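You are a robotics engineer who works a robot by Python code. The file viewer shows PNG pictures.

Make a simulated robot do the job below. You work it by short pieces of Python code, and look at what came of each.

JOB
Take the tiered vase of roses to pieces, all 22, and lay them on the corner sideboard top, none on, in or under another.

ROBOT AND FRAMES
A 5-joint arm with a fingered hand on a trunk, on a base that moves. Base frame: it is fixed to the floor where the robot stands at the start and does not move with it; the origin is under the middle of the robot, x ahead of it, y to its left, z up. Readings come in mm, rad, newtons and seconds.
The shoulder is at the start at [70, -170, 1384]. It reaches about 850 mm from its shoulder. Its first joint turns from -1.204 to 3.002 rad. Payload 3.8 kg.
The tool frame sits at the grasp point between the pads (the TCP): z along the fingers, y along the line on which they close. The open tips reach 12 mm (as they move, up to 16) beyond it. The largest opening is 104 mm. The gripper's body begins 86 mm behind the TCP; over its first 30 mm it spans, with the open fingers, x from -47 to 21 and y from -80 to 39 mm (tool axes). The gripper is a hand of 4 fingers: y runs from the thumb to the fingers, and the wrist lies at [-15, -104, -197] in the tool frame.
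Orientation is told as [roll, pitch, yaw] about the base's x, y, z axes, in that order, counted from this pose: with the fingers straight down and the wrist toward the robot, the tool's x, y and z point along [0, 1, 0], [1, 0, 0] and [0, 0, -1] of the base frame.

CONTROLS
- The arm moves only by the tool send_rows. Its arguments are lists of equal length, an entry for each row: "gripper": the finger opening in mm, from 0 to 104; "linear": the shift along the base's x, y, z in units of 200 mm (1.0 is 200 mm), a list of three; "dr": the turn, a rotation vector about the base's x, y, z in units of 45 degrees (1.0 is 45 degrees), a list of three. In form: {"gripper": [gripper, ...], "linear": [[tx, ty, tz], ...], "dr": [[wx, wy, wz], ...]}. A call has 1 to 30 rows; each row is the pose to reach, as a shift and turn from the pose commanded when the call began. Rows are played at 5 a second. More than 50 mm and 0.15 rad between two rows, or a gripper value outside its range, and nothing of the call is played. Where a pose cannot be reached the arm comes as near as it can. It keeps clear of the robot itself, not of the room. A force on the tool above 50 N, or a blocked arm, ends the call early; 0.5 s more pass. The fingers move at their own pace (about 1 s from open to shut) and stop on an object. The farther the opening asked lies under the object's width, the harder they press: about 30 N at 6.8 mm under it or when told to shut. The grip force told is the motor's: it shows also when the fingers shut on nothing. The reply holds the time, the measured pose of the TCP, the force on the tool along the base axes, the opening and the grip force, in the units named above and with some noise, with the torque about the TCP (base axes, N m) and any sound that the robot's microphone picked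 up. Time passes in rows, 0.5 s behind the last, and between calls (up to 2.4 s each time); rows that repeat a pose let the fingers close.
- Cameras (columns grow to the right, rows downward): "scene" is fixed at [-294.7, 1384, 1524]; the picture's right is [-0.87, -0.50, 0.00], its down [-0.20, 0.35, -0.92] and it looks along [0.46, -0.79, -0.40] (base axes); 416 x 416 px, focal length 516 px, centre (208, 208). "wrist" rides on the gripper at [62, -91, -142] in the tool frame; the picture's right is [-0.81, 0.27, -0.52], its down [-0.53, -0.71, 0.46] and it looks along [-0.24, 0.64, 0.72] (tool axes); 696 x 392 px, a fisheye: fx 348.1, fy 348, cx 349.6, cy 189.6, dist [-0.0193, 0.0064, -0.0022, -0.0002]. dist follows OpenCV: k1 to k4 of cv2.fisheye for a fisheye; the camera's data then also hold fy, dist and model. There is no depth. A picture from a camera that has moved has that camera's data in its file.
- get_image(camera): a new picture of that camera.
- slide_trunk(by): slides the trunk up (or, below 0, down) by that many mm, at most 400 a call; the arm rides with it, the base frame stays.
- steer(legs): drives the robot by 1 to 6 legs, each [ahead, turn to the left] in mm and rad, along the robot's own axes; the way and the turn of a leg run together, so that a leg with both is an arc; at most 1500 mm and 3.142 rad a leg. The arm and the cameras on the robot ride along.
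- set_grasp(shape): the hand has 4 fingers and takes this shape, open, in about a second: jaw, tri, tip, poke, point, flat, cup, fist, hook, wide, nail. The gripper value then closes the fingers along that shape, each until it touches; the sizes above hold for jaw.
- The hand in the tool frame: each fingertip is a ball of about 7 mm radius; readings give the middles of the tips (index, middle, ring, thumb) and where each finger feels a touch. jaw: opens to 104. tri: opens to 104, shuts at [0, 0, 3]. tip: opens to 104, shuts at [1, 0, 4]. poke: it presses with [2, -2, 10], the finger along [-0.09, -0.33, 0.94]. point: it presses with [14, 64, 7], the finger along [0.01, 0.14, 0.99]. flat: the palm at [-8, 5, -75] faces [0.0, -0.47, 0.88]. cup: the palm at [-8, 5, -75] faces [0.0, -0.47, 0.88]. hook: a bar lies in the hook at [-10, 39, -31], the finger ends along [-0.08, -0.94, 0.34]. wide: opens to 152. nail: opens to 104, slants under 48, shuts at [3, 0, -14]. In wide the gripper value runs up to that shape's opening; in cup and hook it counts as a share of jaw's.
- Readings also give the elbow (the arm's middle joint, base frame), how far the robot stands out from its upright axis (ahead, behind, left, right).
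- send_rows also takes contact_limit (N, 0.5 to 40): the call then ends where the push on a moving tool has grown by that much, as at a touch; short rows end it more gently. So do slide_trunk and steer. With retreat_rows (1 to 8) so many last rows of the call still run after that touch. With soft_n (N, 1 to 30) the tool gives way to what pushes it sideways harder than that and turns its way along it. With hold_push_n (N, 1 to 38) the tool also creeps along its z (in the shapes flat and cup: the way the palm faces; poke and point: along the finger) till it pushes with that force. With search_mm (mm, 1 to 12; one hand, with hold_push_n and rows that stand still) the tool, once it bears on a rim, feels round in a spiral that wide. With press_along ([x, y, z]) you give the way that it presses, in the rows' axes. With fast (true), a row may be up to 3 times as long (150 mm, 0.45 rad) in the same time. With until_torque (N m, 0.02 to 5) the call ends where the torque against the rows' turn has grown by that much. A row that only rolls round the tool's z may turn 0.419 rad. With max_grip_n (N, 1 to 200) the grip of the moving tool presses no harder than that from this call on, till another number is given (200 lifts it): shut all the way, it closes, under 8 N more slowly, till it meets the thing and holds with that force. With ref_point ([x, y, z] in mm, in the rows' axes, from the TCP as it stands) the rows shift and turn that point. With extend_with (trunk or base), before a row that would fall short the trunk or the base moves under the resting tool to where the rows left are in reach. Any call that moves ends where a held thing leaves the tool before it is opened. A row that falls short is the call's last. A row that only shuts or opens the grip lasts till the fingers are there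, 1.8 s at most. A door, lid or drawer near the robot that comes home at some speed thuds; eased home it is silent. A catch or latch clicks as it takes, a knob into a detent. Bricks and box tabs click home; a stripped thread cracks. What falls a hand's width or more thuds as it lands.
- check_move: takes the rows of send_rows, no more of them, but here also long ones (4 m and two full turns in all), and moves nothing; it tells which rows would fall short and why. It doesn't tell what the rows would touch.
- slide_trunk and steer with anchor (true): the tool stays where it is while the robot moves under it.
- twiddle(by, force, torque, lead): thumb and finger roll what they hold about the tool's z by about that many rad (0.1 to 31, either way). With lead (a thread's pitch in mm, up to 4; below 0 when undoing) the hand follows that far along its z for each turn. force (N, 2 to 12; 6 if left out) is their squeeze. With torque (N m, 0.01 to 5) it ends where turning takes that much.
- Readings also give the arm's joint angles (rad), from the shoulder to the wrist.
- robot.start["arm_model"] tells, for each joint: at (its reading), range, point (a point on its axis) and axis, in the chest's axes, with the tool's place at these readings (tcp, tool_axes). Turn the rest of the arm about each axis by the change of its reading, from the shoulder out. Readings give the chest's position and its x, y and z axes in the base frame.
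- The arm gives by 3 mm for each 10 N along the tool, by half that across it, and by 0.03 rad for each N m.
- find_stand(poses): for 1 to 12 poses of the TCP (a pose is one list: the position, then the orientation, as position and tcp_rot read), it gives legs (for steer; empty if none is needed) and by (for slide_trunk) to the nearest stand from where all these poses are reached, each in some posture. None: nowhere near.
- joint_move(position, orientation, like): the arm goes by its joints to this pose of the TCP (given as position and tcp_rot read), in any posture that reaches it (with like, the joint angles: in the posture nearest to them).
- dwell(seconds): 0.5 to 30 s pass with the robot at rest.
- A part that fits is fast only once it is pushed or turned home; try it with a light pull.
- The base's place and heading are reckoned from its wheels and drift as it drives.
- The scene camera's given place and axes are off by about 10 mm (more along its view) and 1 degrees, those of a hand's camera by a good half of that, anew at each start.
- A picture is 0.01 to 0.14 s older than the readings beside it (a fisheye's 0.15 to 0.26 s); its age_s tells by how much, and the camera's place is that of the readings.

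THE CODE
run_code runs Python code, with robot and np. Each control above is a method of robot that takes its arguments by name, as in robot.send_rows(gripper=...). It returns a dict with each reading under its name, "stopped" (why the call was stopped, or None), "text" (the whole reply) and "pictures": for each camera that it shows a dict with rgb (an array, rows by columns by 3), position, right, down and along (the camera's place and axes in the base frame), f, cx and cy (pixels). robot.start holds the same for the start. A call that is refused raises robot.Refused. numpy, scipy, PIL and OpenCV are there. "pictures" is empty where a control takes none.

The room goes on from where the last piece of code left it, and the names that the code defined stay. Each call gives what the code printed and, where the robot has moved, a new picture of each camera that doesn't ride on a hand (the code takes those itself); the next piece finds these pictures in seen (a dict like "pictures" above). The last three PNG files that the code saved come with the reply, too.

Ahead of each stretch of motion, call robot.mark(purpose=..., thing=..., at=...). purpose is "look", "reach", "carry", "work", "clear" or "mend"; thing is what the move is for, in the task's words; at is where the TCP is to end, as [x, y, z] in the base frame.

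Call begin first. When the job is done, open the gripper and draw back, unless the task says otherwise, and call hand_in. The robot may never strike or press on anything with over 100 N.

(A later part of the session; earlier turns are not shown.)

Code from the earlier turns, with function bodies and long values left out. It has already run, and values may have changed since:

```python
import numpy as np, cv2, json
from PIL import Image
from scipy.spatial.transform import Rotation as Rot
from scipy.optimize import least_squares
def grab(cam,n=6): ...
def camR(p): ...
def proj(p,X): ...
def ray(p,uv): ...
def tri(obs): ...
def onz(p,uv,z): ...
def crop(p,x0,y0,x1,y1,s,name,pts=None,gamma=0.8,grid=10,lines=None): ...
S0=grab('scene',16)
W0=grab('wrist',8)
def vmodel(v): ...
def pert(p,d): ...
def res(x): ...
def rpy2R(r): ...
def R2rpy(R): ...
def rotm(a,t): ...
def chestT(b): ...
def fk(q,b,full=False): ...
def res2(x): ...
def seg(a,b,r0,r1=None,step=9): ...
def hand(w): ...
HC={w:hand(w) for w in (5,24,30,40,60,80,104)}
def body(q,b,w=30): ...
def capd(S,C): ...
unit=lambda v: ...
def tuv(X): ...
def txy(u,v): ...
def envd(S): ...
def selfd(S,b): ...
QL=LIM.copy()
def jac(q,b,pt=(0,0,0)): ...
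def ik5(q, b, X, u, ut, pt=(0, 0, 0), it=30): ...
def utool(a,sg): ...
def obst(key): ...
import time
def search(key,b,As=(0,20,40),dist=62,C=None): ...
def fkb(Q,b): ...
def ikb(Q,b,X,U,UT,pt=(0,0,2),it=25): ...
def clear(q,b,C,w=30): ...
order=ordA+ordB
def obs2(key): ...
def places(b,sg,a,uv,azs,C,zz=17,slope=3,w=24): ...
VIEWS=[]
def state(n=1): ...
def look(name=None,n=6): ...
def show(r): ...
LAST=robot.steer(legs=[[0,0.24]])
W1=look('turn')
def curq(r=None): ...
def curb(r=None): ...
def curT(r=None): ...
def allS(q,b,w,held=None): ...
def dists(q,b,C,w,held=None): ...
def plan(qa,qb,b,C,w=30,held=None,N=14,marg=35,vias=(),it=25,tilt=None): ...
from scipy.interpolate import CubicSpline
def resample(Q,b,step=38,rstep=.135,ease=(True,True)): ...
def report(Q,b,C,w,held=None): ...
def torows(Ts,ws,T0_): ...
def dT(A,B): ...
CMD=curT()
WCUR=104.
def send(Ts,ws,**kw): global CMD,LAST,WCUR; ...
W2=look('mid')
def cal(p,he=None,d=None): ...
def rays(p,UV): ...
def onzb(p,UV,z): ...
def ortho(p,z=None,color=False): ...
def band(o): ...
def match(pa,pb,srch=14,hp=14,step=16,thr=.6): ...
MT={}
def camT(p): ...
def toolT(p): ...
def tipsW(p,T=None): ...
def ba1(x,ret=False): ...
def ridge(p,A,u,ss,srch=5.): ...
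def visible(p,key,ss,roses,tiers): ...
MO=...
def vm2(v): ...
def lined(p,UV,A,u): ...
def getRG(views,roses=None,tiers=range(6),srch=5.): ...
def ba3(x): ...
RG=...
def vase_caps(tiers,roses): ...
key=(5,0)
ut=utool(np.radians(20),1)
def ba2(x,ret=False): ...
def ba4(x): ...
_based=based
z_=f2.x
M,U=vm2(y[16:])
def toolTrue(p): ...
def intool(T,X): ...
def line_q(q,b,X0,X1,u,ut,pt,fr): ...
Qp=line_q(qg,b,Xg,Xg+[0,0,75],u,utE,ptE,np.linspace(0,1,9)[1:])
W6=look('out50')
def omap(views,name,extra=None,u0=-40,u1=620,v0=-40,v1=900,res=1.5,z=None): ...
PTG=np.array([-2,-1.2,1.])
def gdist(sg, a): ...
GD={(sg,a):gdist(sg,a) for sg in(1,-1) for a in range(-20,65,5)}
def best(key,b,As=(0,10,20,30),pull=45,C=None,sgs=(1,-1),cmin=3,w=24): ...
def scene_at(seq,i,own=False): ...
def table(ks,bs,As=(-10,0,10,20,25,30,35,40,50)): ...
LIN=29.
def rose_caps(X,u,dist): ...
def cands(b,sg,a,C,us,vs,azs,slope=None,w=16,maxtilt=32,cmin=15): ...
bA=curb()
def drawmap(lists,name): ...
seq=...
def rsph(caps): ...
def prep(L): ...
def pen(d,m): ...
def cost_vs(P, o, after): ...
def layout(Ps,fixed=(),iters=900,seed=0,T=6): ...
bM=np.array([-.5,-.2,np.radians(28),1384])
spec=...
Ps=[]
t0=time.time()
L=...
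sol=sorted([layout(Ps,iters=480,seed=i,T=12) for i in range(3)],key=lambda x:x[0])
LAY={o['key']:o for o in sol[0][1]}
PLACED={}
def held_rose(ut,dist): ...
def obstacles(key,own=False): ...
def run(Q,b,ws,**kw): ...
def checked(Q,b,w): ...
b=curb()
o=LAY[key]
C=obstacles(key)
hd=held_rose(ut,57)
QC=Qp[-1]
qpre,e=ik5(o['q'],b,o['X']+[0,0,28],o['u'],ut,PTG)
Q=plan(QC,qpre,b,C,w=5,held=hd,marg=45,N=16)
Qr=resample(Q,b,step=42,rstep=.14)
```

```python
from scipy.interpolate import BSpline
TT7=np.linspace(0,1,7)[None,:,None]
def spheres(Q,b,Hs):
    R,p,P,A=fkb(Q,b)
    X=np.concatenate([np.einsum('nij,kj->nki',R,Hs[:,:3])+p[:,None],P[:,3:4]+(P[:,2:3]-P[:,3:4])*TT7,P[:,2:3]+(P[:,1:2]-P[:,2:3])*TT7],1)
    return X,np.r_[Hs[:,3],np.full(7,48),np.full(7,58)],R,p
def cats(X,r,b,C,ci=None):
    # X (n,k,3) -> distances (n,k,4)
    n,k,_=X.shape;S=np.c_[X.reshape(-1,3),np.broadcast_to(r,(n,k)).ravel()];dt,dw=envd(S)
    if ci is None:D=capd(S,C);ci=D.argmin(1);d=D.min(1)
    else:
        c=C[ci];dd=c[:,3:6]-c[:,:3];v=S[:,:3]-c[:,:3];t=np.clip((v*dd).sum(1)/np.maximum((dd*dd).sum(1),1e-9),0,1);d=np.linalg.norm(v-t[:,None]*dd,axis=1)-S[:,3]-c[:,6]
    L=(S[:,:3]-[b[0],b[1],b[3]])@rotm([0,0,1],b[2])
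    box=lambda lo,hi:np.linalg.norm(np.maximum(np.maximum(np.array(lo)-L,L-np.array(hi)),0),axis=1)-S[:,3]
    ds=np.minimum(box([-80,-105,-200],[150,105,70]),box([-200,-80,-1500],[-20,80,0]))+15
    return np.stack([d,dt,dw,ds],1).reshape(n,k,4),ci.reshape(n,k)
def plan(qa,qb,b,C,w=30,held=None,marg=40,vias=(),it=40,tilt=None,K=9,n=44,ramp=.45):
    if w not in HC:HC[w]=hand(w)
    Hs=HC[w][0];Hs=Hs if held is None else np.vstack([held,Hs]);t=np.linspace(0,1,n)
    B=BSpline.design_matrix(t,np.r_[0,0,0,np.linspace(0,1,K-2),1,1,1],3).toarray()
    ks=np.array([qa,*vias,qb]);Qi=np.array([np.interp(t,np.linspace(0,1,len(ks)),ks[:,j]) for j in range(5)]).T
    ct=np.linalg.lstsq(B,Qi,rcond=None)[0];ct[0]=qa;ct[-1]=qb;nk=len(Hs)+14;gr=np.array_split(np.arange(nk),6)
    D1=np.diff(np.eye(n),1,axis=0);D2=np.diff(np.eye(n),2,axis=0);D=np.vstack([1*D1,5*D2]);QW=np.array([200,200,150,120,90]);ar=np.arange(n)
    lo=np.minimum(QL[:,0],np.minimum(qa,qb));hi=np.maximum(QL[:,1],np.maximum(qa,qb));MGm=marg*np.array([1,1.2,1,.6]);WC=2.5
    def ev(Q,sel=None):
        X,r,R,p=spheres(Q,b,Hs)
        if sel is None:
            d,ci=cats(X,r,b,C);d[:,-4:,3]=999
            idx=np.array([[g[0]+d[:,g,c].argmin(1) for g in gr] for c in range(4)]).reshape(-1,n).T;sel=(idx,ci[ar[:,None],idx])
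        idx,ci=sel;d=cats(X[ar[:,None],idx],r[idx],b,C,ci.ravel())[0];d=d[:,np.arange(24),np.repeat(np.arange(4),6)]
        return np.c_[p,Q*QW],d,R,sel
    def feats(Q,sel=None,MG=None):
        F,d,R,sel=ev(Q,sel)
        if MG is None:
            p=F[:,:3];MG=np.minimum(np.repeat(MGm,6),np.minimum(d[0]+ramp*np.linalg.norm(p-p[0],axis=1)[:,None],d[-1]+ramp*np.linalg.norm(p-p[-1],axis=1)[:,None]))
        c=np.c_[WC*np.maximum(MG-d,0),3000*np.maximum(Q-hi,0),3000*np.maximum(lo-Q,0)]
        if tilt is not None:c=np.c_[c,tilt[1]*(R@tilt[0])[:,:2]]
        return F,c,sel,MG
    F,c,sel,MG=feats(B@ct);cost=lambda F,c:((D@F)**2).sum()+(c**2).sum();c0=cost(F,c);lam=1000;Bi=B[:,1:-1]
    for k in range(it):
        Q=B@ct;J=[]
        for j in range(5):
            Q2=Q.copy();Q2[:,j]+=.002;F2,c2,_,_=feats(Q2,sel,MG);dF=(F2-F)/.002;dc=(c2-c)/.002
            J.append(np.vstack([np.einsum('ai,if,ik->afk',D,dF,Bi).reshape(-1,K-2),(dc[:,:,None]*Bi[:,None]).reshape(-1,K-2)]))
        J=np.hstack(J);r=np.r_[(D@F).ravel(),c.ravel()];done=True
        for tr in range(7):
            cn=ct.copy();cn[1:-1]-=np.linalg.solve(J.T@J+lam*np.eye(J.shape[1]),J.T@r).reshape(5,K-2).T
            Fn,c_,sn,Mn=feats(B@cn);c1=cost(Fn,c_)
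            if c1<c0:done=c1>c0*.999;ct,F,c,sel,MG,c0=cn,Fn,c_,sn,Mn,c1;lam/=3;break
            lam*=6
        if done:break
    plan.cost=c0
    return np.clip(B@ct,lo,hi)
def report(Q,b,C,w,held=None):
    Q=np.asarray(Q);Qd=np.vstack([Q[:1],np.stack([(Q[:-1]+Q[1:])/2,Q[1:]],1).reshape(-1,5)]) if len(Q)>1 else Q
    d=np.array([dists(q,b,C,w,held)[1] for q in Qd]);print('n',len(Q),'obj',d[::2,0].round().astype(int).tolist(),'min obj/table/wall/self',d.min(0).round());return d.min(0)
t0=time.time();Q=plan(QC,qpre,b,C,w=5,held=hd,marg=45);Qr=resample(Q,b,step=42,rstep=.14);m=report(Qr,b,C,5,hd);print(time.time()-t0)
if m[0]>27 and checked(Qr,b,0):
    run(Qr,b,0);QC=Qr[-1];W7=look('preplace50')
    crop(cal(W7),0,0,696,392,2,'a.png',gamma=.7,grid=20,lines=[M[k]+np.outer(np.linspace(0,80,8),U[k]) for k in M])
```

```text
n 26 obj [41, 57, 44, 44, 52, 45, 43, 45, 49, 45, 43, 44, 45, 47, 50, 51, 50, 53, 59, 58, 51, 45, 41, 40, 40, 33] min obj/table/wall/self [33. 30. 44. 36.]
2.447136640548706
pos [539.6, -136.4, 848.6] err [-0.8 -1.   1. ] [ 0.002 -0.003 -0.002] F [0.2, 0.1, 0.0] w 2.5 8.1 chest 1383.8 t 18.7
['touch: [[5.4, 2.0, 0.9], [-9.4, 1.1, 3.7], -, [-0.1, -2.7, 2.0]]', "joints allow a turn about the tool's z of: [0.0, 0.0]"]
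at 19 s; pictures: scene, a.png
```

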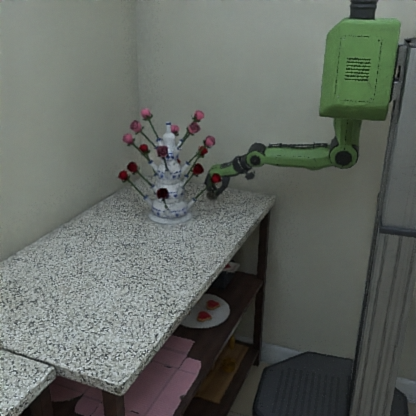

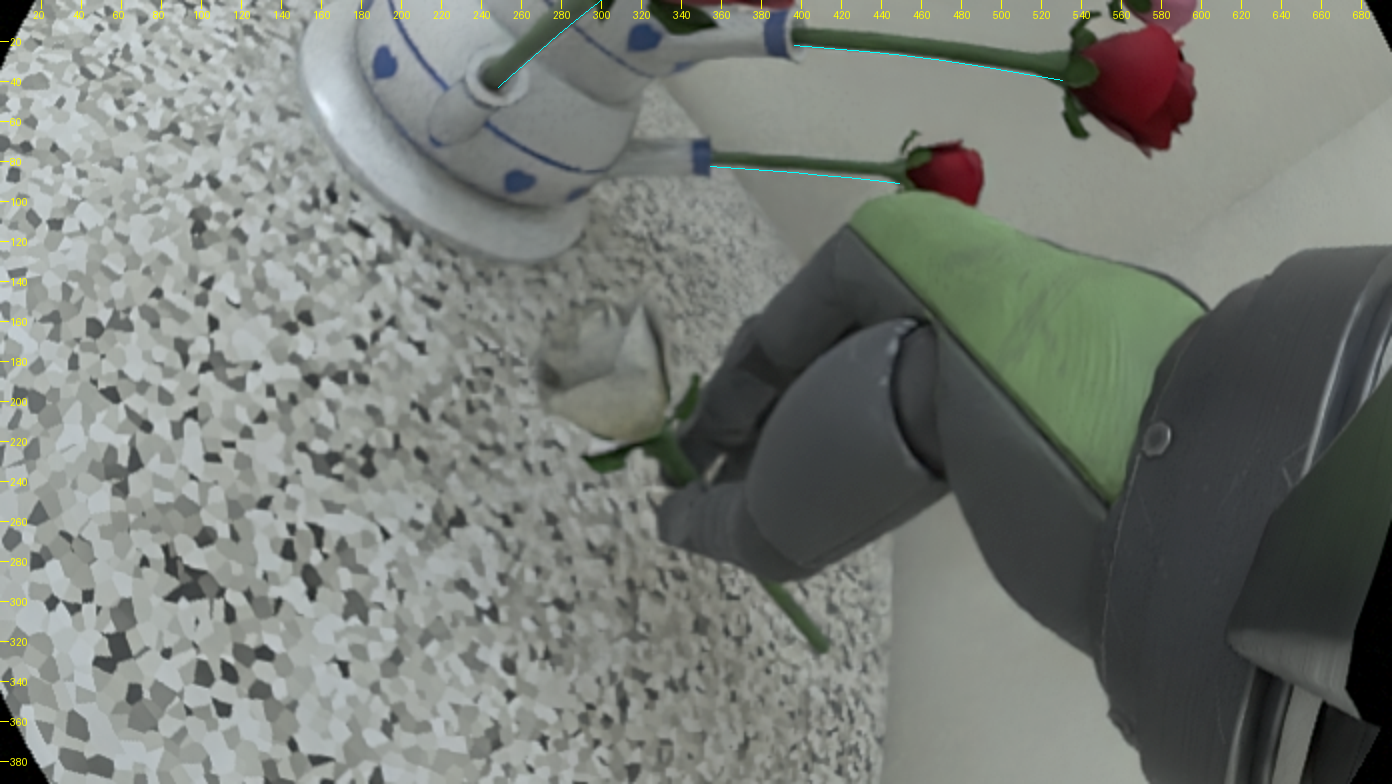

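```python
i7=len(VIEWS)-1
for i in(0,1,2):
    m=match(cal(VIEWS[i]),cal(W7),srch=8,step=10,hp=12);print(i,len(m[2]),np.median(m[2][:,3:5]-m[2][:,:2],0))
    if len(m[2])>2:MT[i,i7]=m
for i in(4,5,6):
    m=match(cal(VIEWS[2]),cal(VIEWS[i]),srch=6,step=8,hp=12);print(i,len(m[2]))
    if len(m[2])>5:MT[2,i]=m
MO[i7]={(1,2):(247.5,39),(1,3):(354.5,78),(2,2):(395.5,17)}
MO[6]={(5,0):(441.5,335),(4,0):(416.5,375),(4,2):(523.5,339),(2,2):(557,366)}
RG.update(getRG({i7:cal(W7),6:cal(W6)},roses=order[1:],srch=8.))
D0=W0['d'].copy();NV=len(VIEWS)
def ba4(x):
    for i,v in enumerate(VIEWS[:NV]):v['d']=x[45+6*i:51+6*i].copy()
    return np.r_[ba2(x[:45]),(x[45:].reshape(-1,6)/[.8,.8,.8,.003,.003,.003]).ravel()]
def based(p,e): return _based(p,e)+p.get('d',0)
RG={k:v for k,v in RG.items() if not(k[1]==(5,0) and k[0] in(4,5,6))}
z_=np.r_[z_,np.zeros(45+6*NV-len(z_))]
f2=least_squares(ba4,z_,loss='soft_l1',x_scale='jac');z_=f2.x;ba4(z_);y=z_[:45]
ba2(y,True);print();print(y[:21]);print(y[21:].reshape(4,6));print(np.sqrt(np.diag(np.linalg.inv(f2.jac.T@f2.jac)))[:21]);print(z_[45:].reshape(-1,6))
```

```text
0 171 [3.265 4.194]
1 123 [3.168 4.094]
2 91 [3.214 4.468]
4 42
5 30
6 36
0 1 291 [0.076 0.058] [0.005 0.004]
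0 2 118 [0.114 0.133] [0.072 0.045]
1 2 73 [0.104 0.148] [-0.024 -0.021]
0 3 21 [0.221 0.202] [ 0.152 -0.002]
2 3 35 [0.218 0.162] [-0.166 -0.004]
0 7 171 [0.18  0.179] [-0.019 -0.004]
1 7 123 [0.2   0.189] [ 0.005 -0.002]
2 7 91 [0.271 0.348] [0.056 0.024]
2 4 42 [0.425 0.33 ] [ 0.096 -0.072]
2 5 30 [0.407 0.366] [0.049 0.029]
2 6 36 [0.724 0.461] [-0.151  0.105]
[ 1.216 -0.594] [ 0.469 -3.035] [ 0.596 -9.871] [-0.732 -2.369] [ 0.254 -0.868] [0.578 0.867] [ 1.434 -0.849] mouth 2 [[-0.3, 0.3], [0.6, 1.3], [0.3, 1.3], [0.2, -0.3], [-0.1, -0.4], [0.0, 0.6], [-0.1, 0.1], [-0.1, 0.8], [-0.2, 1.8]]
mouth 1 [[-0.1, -0.1], [0.2, 0.2], [0.3, 0.6], [-0.1, -0.3], [-0.6, 0.5], [-0.1, 2.1], [-1.6, 0.3], [-0.4, 0.6]]
mouth 0 [[-0.4, 0.6], [0.5, -0.0], [0.0, -0.0], [0.4, 1.5]]
mouth 3 [[0.1, -0.4], [-1.2, -0.7], [-0.9, -0.1], [0.1, -0.2], [0.3, -0.3]]
mouth 7 [[0.4, -1.3], [-0.6, 0.1], [-0.3, -0.0]]
mouth 6 [[0.0, 0.3], [0.3, 0.6], [0.6, -0.5], [-0.4, -0.4]]
3 (5, 0) 5 0.7 0.5 | 3 (4, 2) 9 0.4 -0.8 | 3 (3, 3) 13 0.5 0.5 | 3 (2, 2) 13 -0.1 -0.5 | 3 (2, 3) 10 0.0 0.0 | 3 (1, 3) 11 -0.1 -0.3 | 3 (4, 0) 14 -0.3 0.1 | 3 (3, 0) 5 -1.0 -0.3 | 
[   1.579    1.191  -11.594   -0.003    0.009    0.001  801.569   -1.106    0.995    0.      -0.313    1.427    7.484   -0.013    0.006   -0.004  624.277
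   26.344 1129.514   -0.01     0.035]
[[  86.543  869.277    0.458    0.758   -0.043    0.149]
 [  74.098  932.401    1.243    0.754   -0.104    0.055]
 [  63.953  995.979    0.455    0.755    0.04    -0.153]
 [  55.902 1061.367    1.237    0.763    0.107   -0.051]]
[ 0.649  0.687  1.752  0.002  0.002  0.002  1.471  1.012  1.189  0.003  8.191  7.468 10.775  0.006  0.005  0.005  1.546  0.961  1.262  0.027  0.012]
[[-0.158  0.145 -0.469  0.001 -0.    -0.   ]
 [-0.102  0.043  0.286 -0.002 -0.001  0.002]
 [ 0.383  0.408  1.237 -0.006  0.005  0.004]
 [ 0.628 -0.04   0.894  0.004 -0.001  0.   ]
 [ 0.286  0.177 -0.82   0.003 -0.002 -0.004]
 [ 0.457  0.021 -0.319  0.     0.001  0.005]
 [-1.916 -0.033 -0.844  0.006  0.    -0.004]
 [-1.413 -1.918  0.147 -0.004  0.002 -0.002]]
at 19 s; pictures: none, as the robot has not moved
```

```python
based=_based
W0['d']=W0['d']+based(W0,y[7:10])
HE=y[:6].copy();ZT=y[6];S0c=pert(S0,y[10:16]);M,U=vm2(y[16:]);H={k:M[k]+100*U[k] for k in M};VC=y[16:18].copy();SE=y[10:16].copy()
Xp=o['X']+[0,0,.5]
Qd=line_q(QC,b,o['X']+[0,0,28],Xp,o['u'],ut,PTG,[.35,.7,.92,1])
run(Qd,b,0,contact_limit=4)
W8=look('down50')
robot.mark(purpose='clear',thing='white top rose',at=(Xp+[0,0,40]).round().tolist())
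Qu=line_q(Qd[-1],b,Xp,Xp+[0,0,40],o['u'],ut,PTG,[0,0,.2,.6,1])
run(Qu,b,[16,16,18,20,22]);QC=Qu[-1]
W9=look('laid50')
a=Image.fromarray(W8['rgb']);c=Image.fromarray(W9['rgb'])
Image.fromarray(np.vstack([W8['rgb'],W9['rgb']])).resize((1044,1176),Image.LANCZOS).save('a.png')
```

```text
pos [539.2, -134.7, 820.3] err [-1.2  0.7  0.2] [ 0.006 -0.004 -0.002] F [0.7, 0.3, -0.4] w 1.5 5.8 chest 1383.8 t 20.4
['touch: [[4.6, 2.3, 1.0], [-10.0, 0.6, 5.0], -, [-1.6, -4.4, 1.6]]', "joints allow a turn about the tool's z of: [0.0, 0.0]"]
pos [540.1, -133.9, 860.8] err [-0.3  1.5  0.7] [ 0.001 -0.001 -0.   ] F [0.0, 0.5, 0.0] w 20.6 0.0 chest 1383.8 t 22.7
["joints allow a turn about the tool's z of: [0.0, 0.0]"]
at 23 s; pictures: scene, a.png
```

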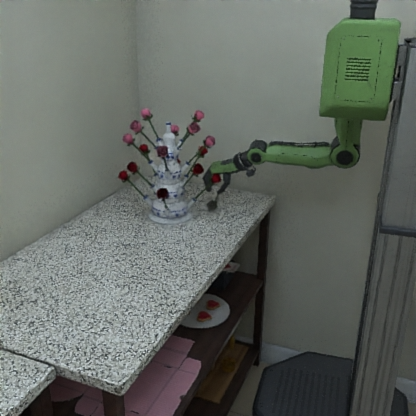

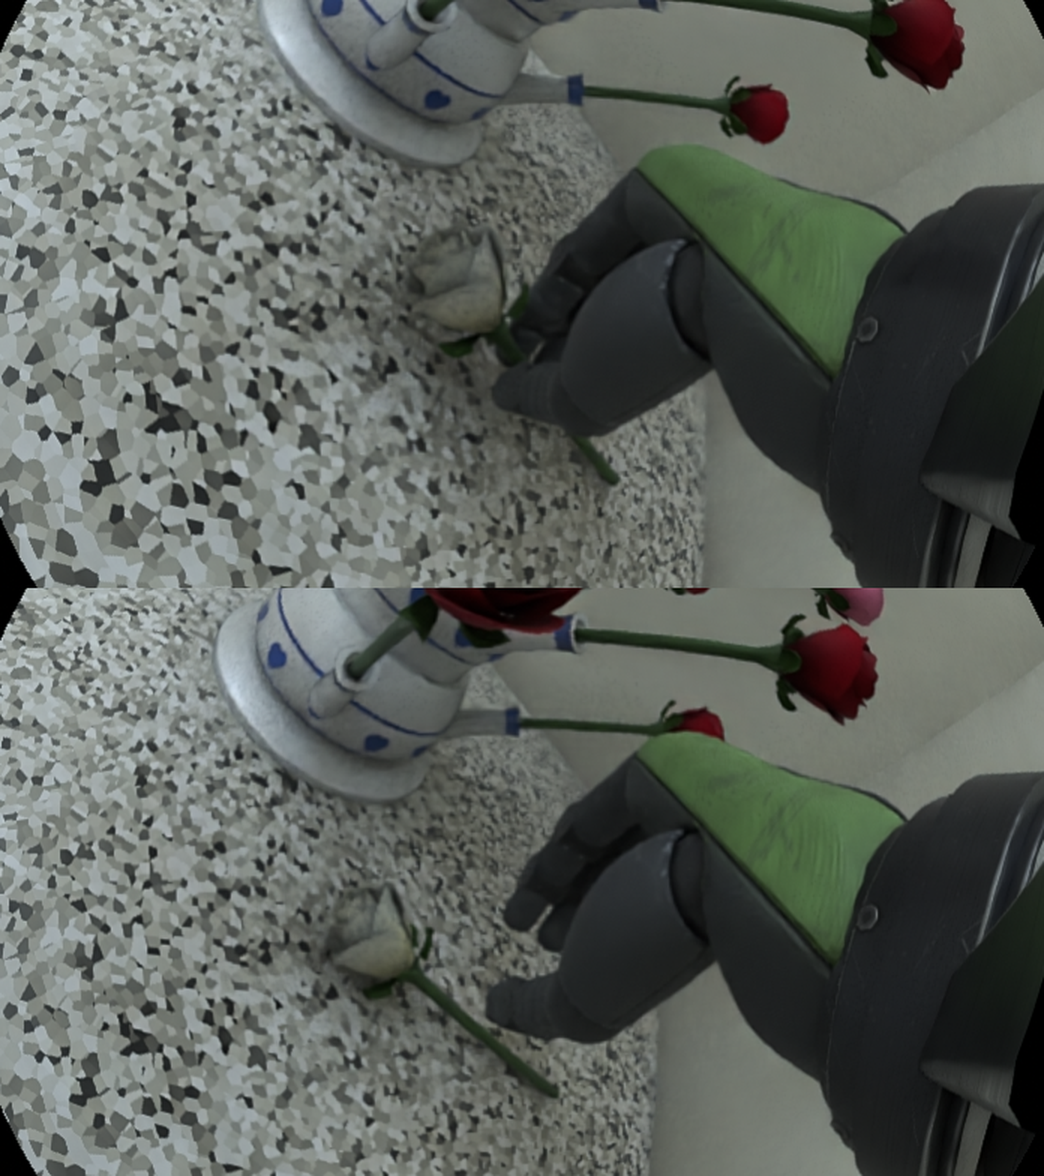

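```python
PLACED[key]=o;REF=[W0,W1,W2,W7];DONE=[key]
def remaining(): return [k for k in seq if not isinstance(k,str) and k not in DONE]
def tiersleft(): return [0]+[t for t in(1,2,3,4) if 'T%d'%t not in DONE]+([5] if 'T4' not in DONE else [])
def scene_now(skip=None):
    return np.vstack([vase_caps(tiersleft(),[k for k in remaining() if k!=skip])]+[o['caps'] for o in PLACED.values()])
def register(p,sig=(1.2,.004),srch=6,roses=True,verbose=True,refs=None,extra=None):
    p['d']=p.get('d',np.zeros(6));d0=p['d'].copy()
    for it in range(2):
        X=[];UV=[]
        for rf in (REF if refs is None else refs):
            a,c,o_=match(cal(rf),cal(p),srch=srch if it==0 else 3,step=14,hp=12,thr=.62)
            if len(o_):X.append(o_[:,:3]);UV.append(c)
        X=np.vstack(X) if X else np.zeros((0,3));UV=np.vstack(UV) if UV else np.zeros((0,2))
        rg=getRG({0:cal(p)},remaining(),tiersleft(),srch=7. if it==0 else 4.) if roses else {}
        wt=min(1,np.sqrt(60/max(len(X),1)))
        def r(d):
            q=cal(p,None,d);e=[(proj(q,X)-UV).ravel()/.5*wt if len(X) else []]
            e+=[lined(q,o_[:,:2],M[k],U[k])/2. for (_,k),o_ in rg.items()]
            if extra:e+=[(proj(q,X_)[0]-uv)/.8 for X_,uv in extra]
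            return np.r_[np.concatenate(e),(d-d0)/np.repeat(sig,3)]
        f=least_squares(r,p['d'],loss='soft_l1',x_scale=np.repeat(sig,3));p['d']=f.x
    q=cal(p)
    if verbose:
        print('reg d',p['d'][:3].round(1),p['d'][3:].round(4),'table',len(X),np.median(np.abs(proj(q,X)-UV)).round(2) if len(X) else '',{'%d%d'%k:(len(o_),*lined(q,o_[[0,-1],:2],M[k],U[k]).round(1).tolist()) for (_,k),o_ in rg.items()})
    return rg
def spout_axis(key):
    u=U[key];t=np.arccos(u[2])-.025;e=unit(u*[1,1,0]);return e*np.sin(t)+[0,0,np.cos(t)]
def grasp_plan(key,sg,a,b,back=36,qseed=None):
    C=scene_now(key);o=best(key,b,As=(a,),C=C,sgs=(sg,),cmin=0)
    if qseed is not None:o.sort(key=lambda x:np.abs(x[4]-qseed).sum())
    g=dict(key=key,sg=sg,a=a,ut=utool(np.radians(a),sg),dist=GD[sg,a]-1,u=spout_axis(key));g['X']=M[key]+g['dist']*g['u']
    g['q'],e=ik5(o[0][4],b,g['X'],g['u'],g['ut'],PTG);T=fk(g['q'],b);n=unit(T[:3,2]-g['u']*(T[:3,2]@g['u']));bst=None
    for da in(0,.25,-.25,.5,-.5):
        dr=unit(n+da*g['u']);qp,e=ik5(g['q'],b,g['X']-back*dr,g['u'],g['ut'],PTG)
        if e>.3:continue
        Call=scene_now();c=min(clear(qp,b,Call,26),clear((qp+g['q'])/2,b,Call,26)+8,25)-4*abs(da)
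        if bst is None or c>bst[0]:bst=(c,qp,dr)
    g['qp']=bst[1];g['dr']=bst[2];print(key,'grasp',o[0][:4],g['q'],'pre',g['qp'],round(bst[0]));return g
def reach_plan(g,b,w=26,marg=40,vias=()):
    C=scene_now();Q=plan(QC,g['qp'],b,C,w=w,marg=marg,vias=vias);Qr=resample(Q,b,step=44,rstep=.142);m=report(Qr,b,C,w);return Qr,m
t0=time.time();register(W9);print(time.time()-t0)
print(tuv(onz(cal(W9),(247,233),ZT+18)),tuv(onz(cal(W9),(369,336),ZT+3)),tuv(o['caps'][0,3:6]),tuv(o['caps'][0,:3]))
b=curb();table([(4,2)],[(13.9,1384)],As=(25,30));table([(4,2)],[(13.9,1384)],As=(35,))
g=grasp_plan((4,2),-1,30,b);Qr,m=reach_plan(g,b)
for q in Qr[::2]:print(q,fk(q,b)[:3,3].round())
```

```text
reg d [-0.8  0.5 -4. ] [-0.002 -0.002 -0.001] table 282 0.26 {'22': (14, 0.2, -0.3), '12': (10, -1.0, -1.0), '13': (14, 0.1, -1.0)}
2.729524612426758
[[164.517 233.37 ]] [[195.471 108.475]] [[163.669 232.288]] [[196.89  108.307]]
           42             
(13.9, 1384) 12+30  15-30  
           42             
(13.9, 1384) 15+35  23-35  
(4, 2) grasp (15, -1, 30, 1) [-0.055  0.056  2.059 -0.477 -0.517] pre [-0.119 -0.035  2.176 -0.532 -0.607] 8
n 13 obj [35, 41, 39, 48, 43, 41, 38, 45, 57, 46, 26, 14, 9] min obj/table/wall/self [ 9. 53. 40. 19.]
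[-0.202  0.255  1.77  -0.606 -0.035] [ 526. -143.  870.]
[-0.396  0.347  2.052 -0.544 -0.148] [ 486. -145.  935.]
[-0.503  0.366  2.276 -0.518 -0.354] [ 461. -123. 1005.]
[-0.551  0.297  2.445 -0.441 -0.537] [ 448.  -94. 1082.]
[-0.442  0.121  2.466 -0.38  -0.527] [ 473.  -70. 1141.]
[-0.209 -0.032  2.293 -0.47  -0.554] [ 537.  -42. 1131.]
[-0.119 -0.035  2.176 -0.532 -0.607] [ 566.  -34. 1102.]
at 23 s; pictures: none, as the robot has not moved
```

```python
r=robot.get_image(camera='wrist');print(r['text'],r['taken'],r['pictures']['wrist']['age_s'])
W10=look('laid50b');register(W10);print(W10['position'],W9['position'],dT(toolTrue(W10),CMD),dT(toolTrue(W9),CMD))
for a in(30,35,40):
    g=grasp_plan((4,2),-1,a,b)
    for q in(g['q'],g['qp']):
        T,S,nf=body(q,b,26);C=scene_now((4,2));D=capd(S,C);i,j=np.unravel_index(D.argmin(),D.shape);print('  ',D.min().round(),intool(T,S[i,:3]).round(),C[j].round(),selfd(S,b))
```

```text
taken  0.203
reg d [-0.8  0.5 -3.9] [-0.002 -0.002 -0.001] table 282 0.25 {'22': (14, 0.2, -0.3), '12': (10, -0.9, -1.1), '13': (14, 0.1, -1.0)}
[394.6 -87.1 955.4] [394.6 -87.1 955.4] (array([-0.7,  0.9, -1.6]), array([ 0.   , -0.003,  0.   ])) (array([-0.7,  0.8, -1.6]), array([ 0.001, -0.004,  0.   ]))
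(4, 2) grasp (15, -1, 30, 1) [-0.055  0.056  2.059 -0.477 -0.517] pre [-0.119 -0.035  2.176 -0.532 -0.607] 8
   15.0 [[ -0. -25. -74.]] [ 505.  -32. 1069.  508.  -31. 1066.   21.] 23.709276176319406
   9.0 [[ -0. -29. -42.]] [ 505.  -32. 1069.  508.  -31. 1066.   21.] 4.605226522218963
(4, 2) grasp (23, -1, 35, 1) [-0.018  0.069  2.097 -0.644 -0.41 ] pre [-0.072 -0.019  2.21  -0.694 -0.504] 13
   23.0 [[ -0. -26. -63.]] [ 505.  -32. 1069.  508.  -31. 1066.   21.] 26.264727582398677
   15.0 [[  0. -28. -33.]] [ 505.  -32. 1069.  508.  -31. 1066.   21.] 7.893988609323543
(4, 2) grasp (26, -1, 40, 4) [ 0.03   0.081  2.124 -0.814 -0.29 ] pre [-0.018 -0.029  2.209 -0.826 -0.418] 16
   26.0 [[ 6. 20.  3.]] [ 607.  -23. 1058.  616.    3. 1029.    8.] 28.42563493414083
   16.0 [[ -0. -28. -33.]] [ 505.  -32. 1069.  508.  -31. 1066.   21.] 5.7137842696594205
at 23 s; pictures: none, as the robot has not moved
```

```python
seq0=list(seq);tail=['T4',(3,1),(3,0),(3,3),'T3',(2,1),(2,0),(2,3),'T2',(1,1),(1,0),'T1']
for hd_ in([(2,2),(1,2),(3,2),(4,2),(4,3),(1,3)],[(1,2),(2,2),(3,2),(4,2),(4,3),(1,3)]):
    seq=[(5,0)]+hd_+[(4,1),(4,0)]+tail;table(hd_,[(13.9,1384)],As=(0,10,20,25,30,35,40))
    print([x[:4] for x in best((4,2),b,As=(10,15,20,25,30,35),C=scene_at(seq,seq.index((4,2))))])
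seq=seq0
```

```text
22              12              32              42              43              13             
(13.9, 1384) 27+10   4-40  |28+40    .    |27+0     .    |24+0   27-0   | 5+25  23-10  |27+0     .    
[(27, 1, 10, 6), (26, -1, 10, 6), (27, 1, 15, 6), (25, -1, 15, 6), (25, -1, 20, 5), (27, 1, 20, 6), (24, -1, 25, 3), (29, 1, 25, 6), (24, -1, 30, 1), (27, 1, 30, 6), (25, -1, 35, 1), (29, 1, 35, 3)]
           12              22              32              42              43              13             
(13.9, 1384) 28+40    .    |27+10   6-0   |27+0     .    |24+0   27-0   | 5+25  23-10  |27+0     .    
[(27, 1, 10, 6), (26, -1, 10, 6), (27, 1, 15, 6), (25, -1, 15, 6), (25, -1, 20, 5), (27, 1, 20, 6), (24, -1, 25, 3), (29, 1, 25, 6), (24, -1, 30, 1), (27, 1, 30, 6), (25, -1, 35, 1), (29, 1, 35, 3)]
at 23 s; pictures: none, as the robot has not moved
```

```python
seq=[(5,0),(2,2),(1,2),(3,2),(4,2),(4,3),(1,3),(4,1),(4,0)]+tail
def build(spec,us=range(40,440,15),vs=range(50,500,20),azs=[z for z in range(-180,180,15) if 45<=abs(z)<=150],rollmax=1.6):
    Ps=[]
    for k,b_,ty in spec:
        C=scene_at(seq,seq.index(k));L=[]
        for sg,a in ty:L+=cands(b_,sg,a,C,us,vs,azs)
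        L=[o for o in L if abs(o['q'][4])<rollmax]
        for o in L:o['key']=k;o['b']=b_;o['pen']=.03*abs(abs(o['g'][2])-100)+.1*max(55-o['g'][0],0)
        Ps.append(prep(L));print(k,len(L),end=';')
    return Ps
spec=[((2,2),bA,[(1,10)]),((1,2),bA,[(1,40)]),((3,2),bA,[(1,0)]),((4,2),bA,[(1,10),(-1,10)]),((4,3),bA,[(-1,10)]),((1,3),bM,[(1,0)]),((4,1),bM,[(1,0)]),((4,0),bM,[(1,10)])]
Ps=build(spec);fx=list(PLACED.values())
sol=sorted([layout(Ps,fx,iters=480,seed=i,T=12) for i in range(6)],key=lambda x:x[0]);print([round(x[0],1) for x in sol])
drawmap([(round(x[0]),x[1]+fx) for x in sol],'m.png')
for o in sol[0][1]:print(o['key'],o['sg'],o['g'],'c %.0f drop %.0f tilt %.0f'%(o['c'],o['drop'],o['tilt']),o['q'])
g=grasp_plan((2,2),1,10,b);Qr,m=reach_plan(g,b)
```

```text
(2, 2) 288;(1, 2) 182;(3, 2) 454;(4, 2) 861;(4, 3) 469;(1, 3) 546;(4, 1) 546;(4, 0) 527;[np.float64(15.2), np.float64(18.6), np.float64(20.5), np.float64(20.5), np.float64(22.1), np.float64(23.3)]
(2, 2) 1 [295. 110.  75.] c 36 drop 4 tilt -3 [ 0.493  0.275  0.846 -0.797  0.282]
(1, 2) 1 [160.  90. 120.] c 42 drop 7 tilt 19 [-0.22   0.408  1.44  -0.144 -0.118]
(3, 2) 1 [ 55. 230.  75.] c 57 drop 4 tilt -8 [-0.256  0.146  1.853 -1.106  0.475]
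(4, 2) 1 [235. 190.  90.] c 39 drop 4 tilt 6 [ 0.151  0.188  1.333 -0.748  0.146]
(4, 3) -1 [  70.  130. -105.] c 35 drop 5 tilt 6 [-0.386  0.413  1.779 -0.685  0.693]
(1, 3) 1 [370. 130.  60.] c 36 drop 4 tilt 2 [ 0.541  0.463  0.581 -0.594  0.786]
(4, 1) 1 [145. 410. 105.] c 20 drop 4 tilt 7 [-0.141  0.016  1.667 -0.749  0.147]
(4, 0) 1 [ 70. 370. 120.] c 29 drop 4 tilt -20 [-0.104  0.009  1.774 -1.363 -0.228]
(2, 2) grasp (27, 1, 10, 3) [0.076 0.158 0.948 0.854 2.215] pre [0.061 0.199 0.867 0.962 2.252] 13
n 20 obj [29, 32, 33, 35, 36, 38, 41, 45, 49, 49, 50, 49, 46, 42, 36, 31, 25, 19, 15, 14] min obj/table/wall/self [14. 14. 60. 68.]
at 23 s; pictures: m.png
```

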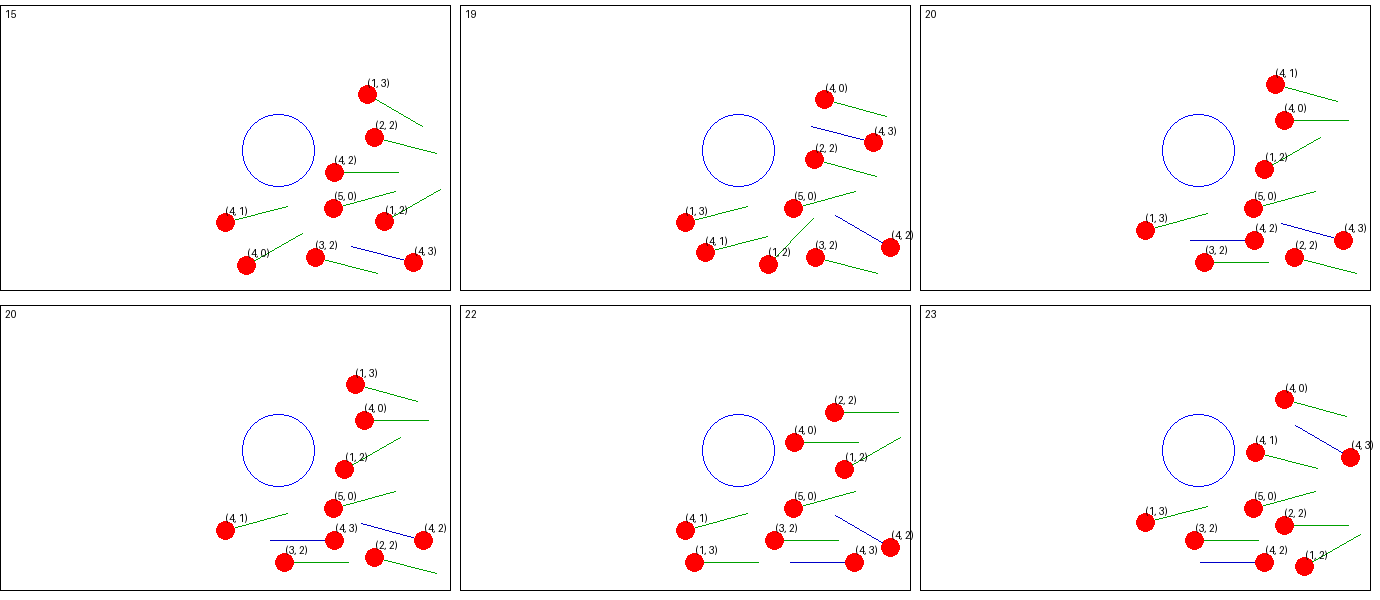

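```python
for a in(10,15,20,25,30):
    try:
        g=grasp_plan((2,2),1,a,b);T=fk(g['q'],b);print('   z',T[:3,2],'wrist',fk(g['qp'],b,True)[1][3].round(),dists(g['qp'],b,scene_now(),26)[1].round(),dists(g['q'],b,scene_now((2,2)),26)[1].round())
    except Exception as e:print(a,e)
for a in(25,30,35,40,45):
    try:
        g=grasp_plan((1,2),1,a,b);T=fk(g['q'],b);print('   z',T[:3,2],'wrist',fk(g['qp'],b,True)[1][3].round(),dists(g['qp'],b,scene_now(),26)[1].round(),dists(g['q'],b,scene_now((1,2)),26)[1].round())
    except Exception as e:print(a,e)
```

```text
(2, 2) grasp (27, 1, 10, 3) [0.076 0.158 0.948 0.854 2.215] pre [0.061 0.199 0.867 0.962 2.252] 13
   z [0.504 0.701 0.504] wrist [ 385. -190.  864.] [ 14.  14. 109.  68.] [ 27.  32. 129.  59.]
(2, 2) grasp (27, 1, 15, 4) [0.013 0.17  1.097 0.685 2.179] pre [0.004 0.197 0.991 0.807 2.203] 20
   z [0.546 0.724 0.422] wrist [ 378. -186.  875.] [ 20.  26. 113.  68.] [ 27.  50. 122.  62.]
(2, 2) grasp (27, 1, 20, 4) [-0.038  0.182  1.227  0.52   2.146] pre [-0.059  0.21   1.138  0.639  2.169] 21
   z [0.582 0.741 0.335] wrist [ 371. -187.  894.] [ 21.  44. 106.  71.] [ 27.  68. 117.  65.]
(2, 2) grasp (29, 1, 25, 4) [-0.08   0.195  1.347  0.353  2.118] pre [-0.112  0.224  1.272  0.472  2.14 ] 20
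   z [0.611 0.753 0.245] wrist [ 366. -187.  914.] [ 20.  65. 100.  74.] [ 28.  89. 111.  68.]
(2, 2) grasp (29, 1, 30, 3) [-0.11   0.203  1.454  0.185  2.09 ] pre [-0.153  0.234  1.391  0.303  2.112] 21
   z [0.635 0.757 0.152] wrist [ 362. -185.  935.] [21. 83. 95. 76.] [ 29. 105. 107.  69.]
25 list index out of range
(1, 2) grasp (1, 1, 30, 1) [-0.03   0.041  0.892  1.018  1.426] pre [-0.083  0.092  0.902  1.064  1.462] 6
   z [0.619 0.774 0.135] wrist [ 303. -150.  830.] [ 10.   8. 145.  46.] [ 29.   4. 164.  35.]
(1, 2) grasp (14, 1, 35, 1) [-0.088  0.044  1.028  0.874  1.368] pre [-0.111  0.096  0.973  0.955  1.406] 12
   z [0.636 0.77  0.048] wrist [ 303. -151.  839.] [ 16.  13. 142.  47.] [ 30.  18. 161.  36.]
(1, 2) grasp (28, 1, 40, 2) [-0.134  0.047  1.143  0.741  1.307] pre [-0.129  0.097  1.033  0.849  1.345] 17
   z [ 0.646  0.762 -0.04 ] wrist [ 305. -150.  847.] [ 24.  17. 141.  47.] [ 31.  32. 158.  37.]
(1, 2) grasp (31, 1, 45, 2) [-0.168  0.048  1.237  0.618  1.24 ] pre [-0.169  0.102  1.139  0.721  1.281] 21
   z [ 0.651  0.748 -0.128] wrist [ 304. -150.  862.] [ 24.  29. 138.  48.] [ 31.  45. 156.  37.]
at 23 s; pictures: none, as the robot has not moved
```

```python
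spec[0]=((2,2),bA,[(1,20)]);Ps[0]=build(spec[:1])[0]
sol=sorted([layout(Ps,fx,iters=560,seed=i,T=12) for i in range(6)],key=lambda x:x[0]);print([round(x[0],1) for x in sol])
drawmap([(round(x[0]),x[1]+fx) for x in sol],'m.png')
def resample(Q,b,step=44,rstep=.142,ease=(True,True),fine=False):
    cs=CubicSpline(np.linspace(0,1,len(Q)),Q,bc_type='natural');t=np.linspace(0,1,201);R,p,_,_=fkb(cs(t),b)
    dl=np.maximum(np.linalg.norm(np.diff(p,axis=0),axis=1)/step,Rot.from_matrix(R[1:]@R[:-1].transpose(0,2,1)).magnitude()/rstep)
    dl=np.maximum(dl,np.abs(np.diff(cs(t),axis=0)).max(1)/.2)+1e-9
    L=np.r_[0,np.cumsum(dl)];a=[.5] if ease[0] else [];z=([.65,.3,.06] if fine else [.7,.3]) if ease[1] else []
    v=np.r_[a,np.ones(max(0,int(np.ceil(L[-1]-sum(a)-sum(z))))),z]
    return cs(np.interp(np.cumsum(v)/v.sum()*L[-1],L,t))
def reach_plan(g,b,w=26,marg=40,vias=()):
    C=scene_now();Q=plan(QC,g['qp'],b,C,w=w,marg=marg,vias=vias);Qr=resample(Q,b,fine=True);m=report(Qr,b,C,w);return Qr,m
NAME=lambda k:('white top rose' if k==(5,0) else '%s rose of tier %d'%('pink' if k[0]>2 else 'red',k[0])) if not isinstance(k,str) else 'vase tier '+k[1]
def overlay(p,name='a.png',key=None):
    crop(cal(p),0,0,696,392,2,name,gamma=.7,grid=20,lines=[M[k]+np.outer(np.linspace(0,80,8),U[k]) for k in remaining()],pts={'%d%d'%k:M[k] for k in M if k[0] in tiersleft()})
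def do_reach(g,Qr,b,w=26):
    global QC,WP
    robot.mark(purpose='reach',thing=NAME(g['key']),at=g['X'].round().tolist())
    run(Qr,b,np.interp(range(len(Qr)),[-1,3],[WCUR,w]));QC=Qr[-1]
    WP=look('pre'+str(g['key']));g['rg']=register(WP);print('true-cmd',dT(toolTrue(WP),CMD));overlay(WP)
g=grasp_plan((2,2),1,20,b);Qr,m=reach_plan(g,b)
if m[0]>15 and checked(Qr,b,26):do_reach(g,Qr,b)
```

```text
(2, 2) 201;[np.float64(12.6), np.float64(13.9), np.float64(18.2), np.float64(21.3), np.float64(22.0), np.float64(25.1)]
(2, 2) grasp (27, 1, 20, 4) [-0.038  0.182  1.227  0.52   2.146] pre [-0.059  0.21   1.138  0.639  2.169] 21
n 20 obj [29, 31, 33, 34, 35, 37, 40, 44, 48, 48, 48, 48, 45, 42, 37, 31, 26, 23, 21, 21] min obj/table/wall/self [21. 44. 61. 71.]
pos [566.1, -100.5, 952.2] err [-3.3  0.2  0.1] [ 0.001  0.004 -0.   ] F [-0.4, -0.6, -1.2] w 24.2 0.0 chest 1383.8 t 27.1
["joints allow a turn about the tool's z of: [0.0, 0.0]"]
reg d [0.7 1.7 3.5] [-0.001  0.001  0.002] table 63 0.23 {'22': (8, 0.4, 0.6), '32': (14, -0.6, 0.4), '42': (14, 1.2, 0.7), '43': (14, 0.5, -0.9), '40': (10, -0.9, -0.2)}
true-cmd (array([0. , 3.1, 2.5]), array([-0.002,  0.003,  0.004]))
at 27 s; pictures: scene, m.png, a.png
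```

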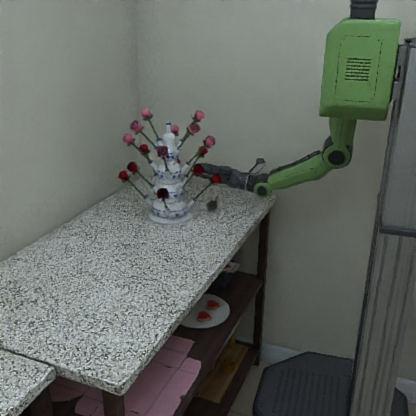

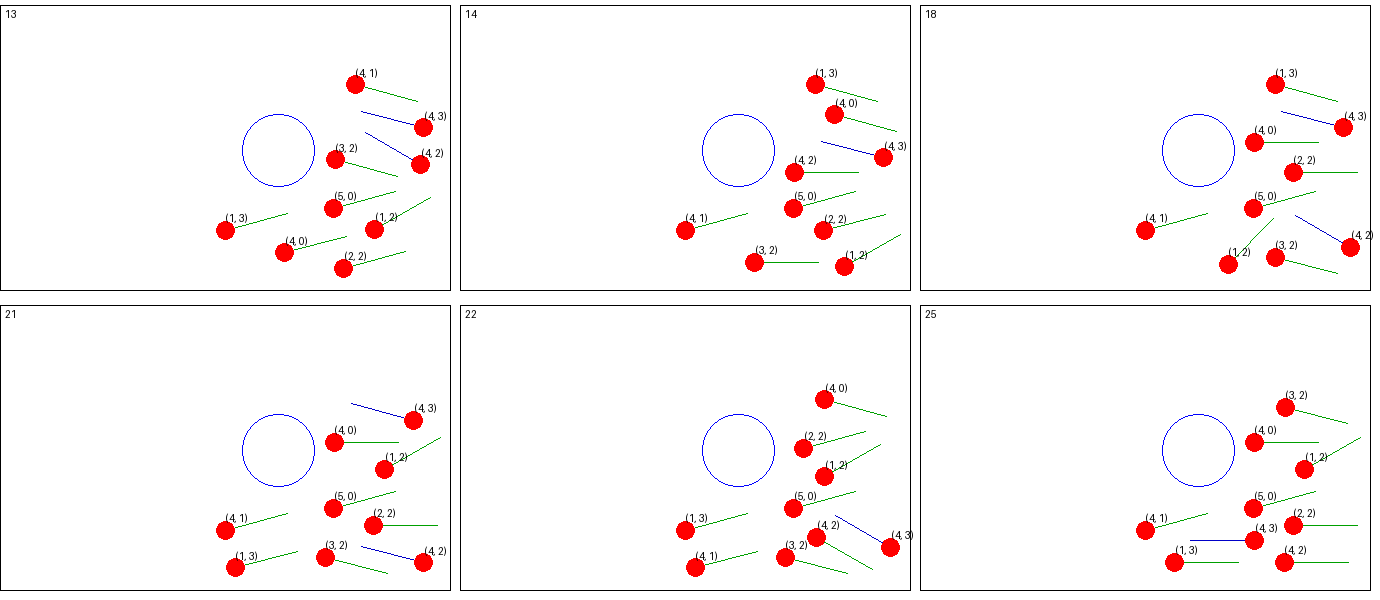

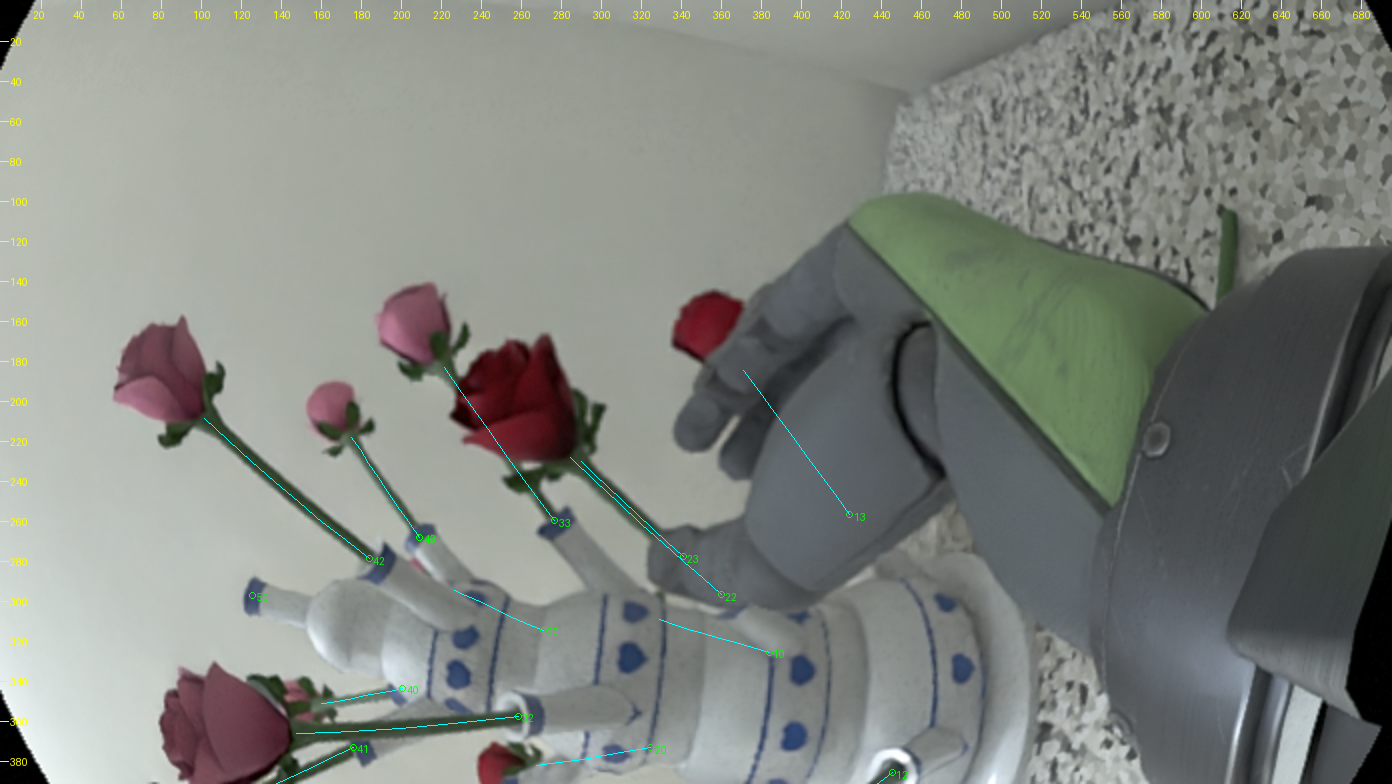

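```python
LAY={o['key']:o for o in sol[0][1]}
def local(p,g):
    E=np.linalg.inv(CMD)@toolTrue(p);return E,E[:3,:3]@PTG+E[:3,3],E[:3,:3]@g['ut']
def stemfix(p,g,rg):
    # shift of the model stem at the grasp point that the picture asks for
    k=g['key']
    if (0,k) not in rg:return np.zeros(3)
    q=cal(p);o_=rg[0,k];e=lined(q,o_[:,:2],M[k],U[k]);wt=np.exp(-((o_[:,2]-g['dist'])/35)**2);n=unit(np.cross(M[k]-q['position'],U[k]))
    return n*(e@wt/wt.sum())/q['f']*np.linalg.norm(g['X']-q['position'])*.7
def do_approach(g,b,w=22):
    global QC,WG
    E,pt,ut_=local(WP,g);Xg=g['X']+stemfix(WP,g,g['rg']);X0=CMD[:3,:3]@pt+CMD[:3,3]
    Qa=line_q(QC,b,X0,Xg,g['u'],ut_,pt,[.25,.6,.85,.97,1]);report(Qa,b,scene_now(g['key']),24)
    run(Qa,b,np.linspace(WCUR,w,5));QC=Qa[-1]
    WG=look('at'+str(g['key']));WG['d']=WP['d'].copy();g['rg2']=register(WG,sig=(1.2,.004));g['X2']=g['X']+stemfix(WG,g,g['rg2'])
    err=intool(toolTrue(WG),g['X2'])[0]-PTG;print('true-cmd',dT(toolTrue(WG),CMD),'grasp point off (tool)',err.round(1),'touch',LAST.get('touch'));return err
def zoom(p,g,name='b.png'):
    k=g['key'];crop(cal(p),230,130,490,350,4,name,pts={'t%d'%i:t for i,t in enumerate(tipsW(p,toolTrue(p)))},gamma=.6,lines=[M[k]+np.outer(np.linspace(0,80,8),U[k])])
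def do_close(g,b):
    global QC
    E,pt,ut_=local(WG,g);X0=CMD[:3,:3]@pt+CMD[:3,3];d=g['X2']-X0;d-=g['u']*(d@g['u']);g['Xc']=X0+.8*d;g['pt']=pt;g['utE']=ut_;g['dist']=(X0-M[g['key']])@g['u']
    q,e=ik5(QC,b,g['Xc'],g['u'],ut_,pt);run([q,q,q],b,[12,0,0],max_grip_n=8);QC=q
    return sum(t is not None for t in (LAST.get('touch') or []))
err=do_approach(g,b);zoom(WG,g)
if np.abs(err).max()<4:
    do_close(g,b);print(LAST.get('touch'));WH=look('held');WH['d']=WG['d'];zoom(WH,g,'c.png')
```

```text
n 5 obj [40, 34, 30, 29, 29] min obj/table/wall/self [ 29.  48. 109.  66.]
pos [589.5, -82.5, 971.9] err [ 0.6  1.4 -0.2] [ 0.    -0.002 -0.001] F [-0.6, -0.3, 0.5] w 21.6 0.0 chest 1383.8 t 28.4
["joints allow a turn about the tool's z of: [0.0, 0.0]"]
reg d [0.1 1.  3.1] [-0.     0.001  0.004] table 67 0.21 {'22': (6, -0.2, -0.6), '32': (13, -0.1, 0.5), '42': (14, 0.2, 0.5), '43': (14, -0.5, -1.7), '40': (11, -0.9, -0.1), '33': (3, -0.4, -1.0), '23': (4, 0.0, -0.3)}
true-cmd (array([-0.4,  3.3,  2.8]), array([-0.002,  0.001,  0.003])) grasp point off (tool) [-0.1  0.2  0.2] touch None
pos [589.1, -82.5, 972.1] err [ 0.   1.4 -0. ] [-0.003  0.001  0.001] F [0.6, 1.6, -0.2] w 2.9 6.3 chest 1383.8 t 31.0
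['mean force: [0.3, 1.1, 0.69]', 'touch: [[4.6, 1.8, -0.3], [-11.7, 2.0, 3.6], -, [-0.7, -3.9, 1.2]]', "joints allow a turn about the tool's z of: [0.0, 0.0]"]
[[4.6, 1.8, -0.3], [-11.7, 2.0, 3.6], None, [-0.7, -3.9, 1.2]]
at 31 s; pictures: scene, b.png, c.png
```

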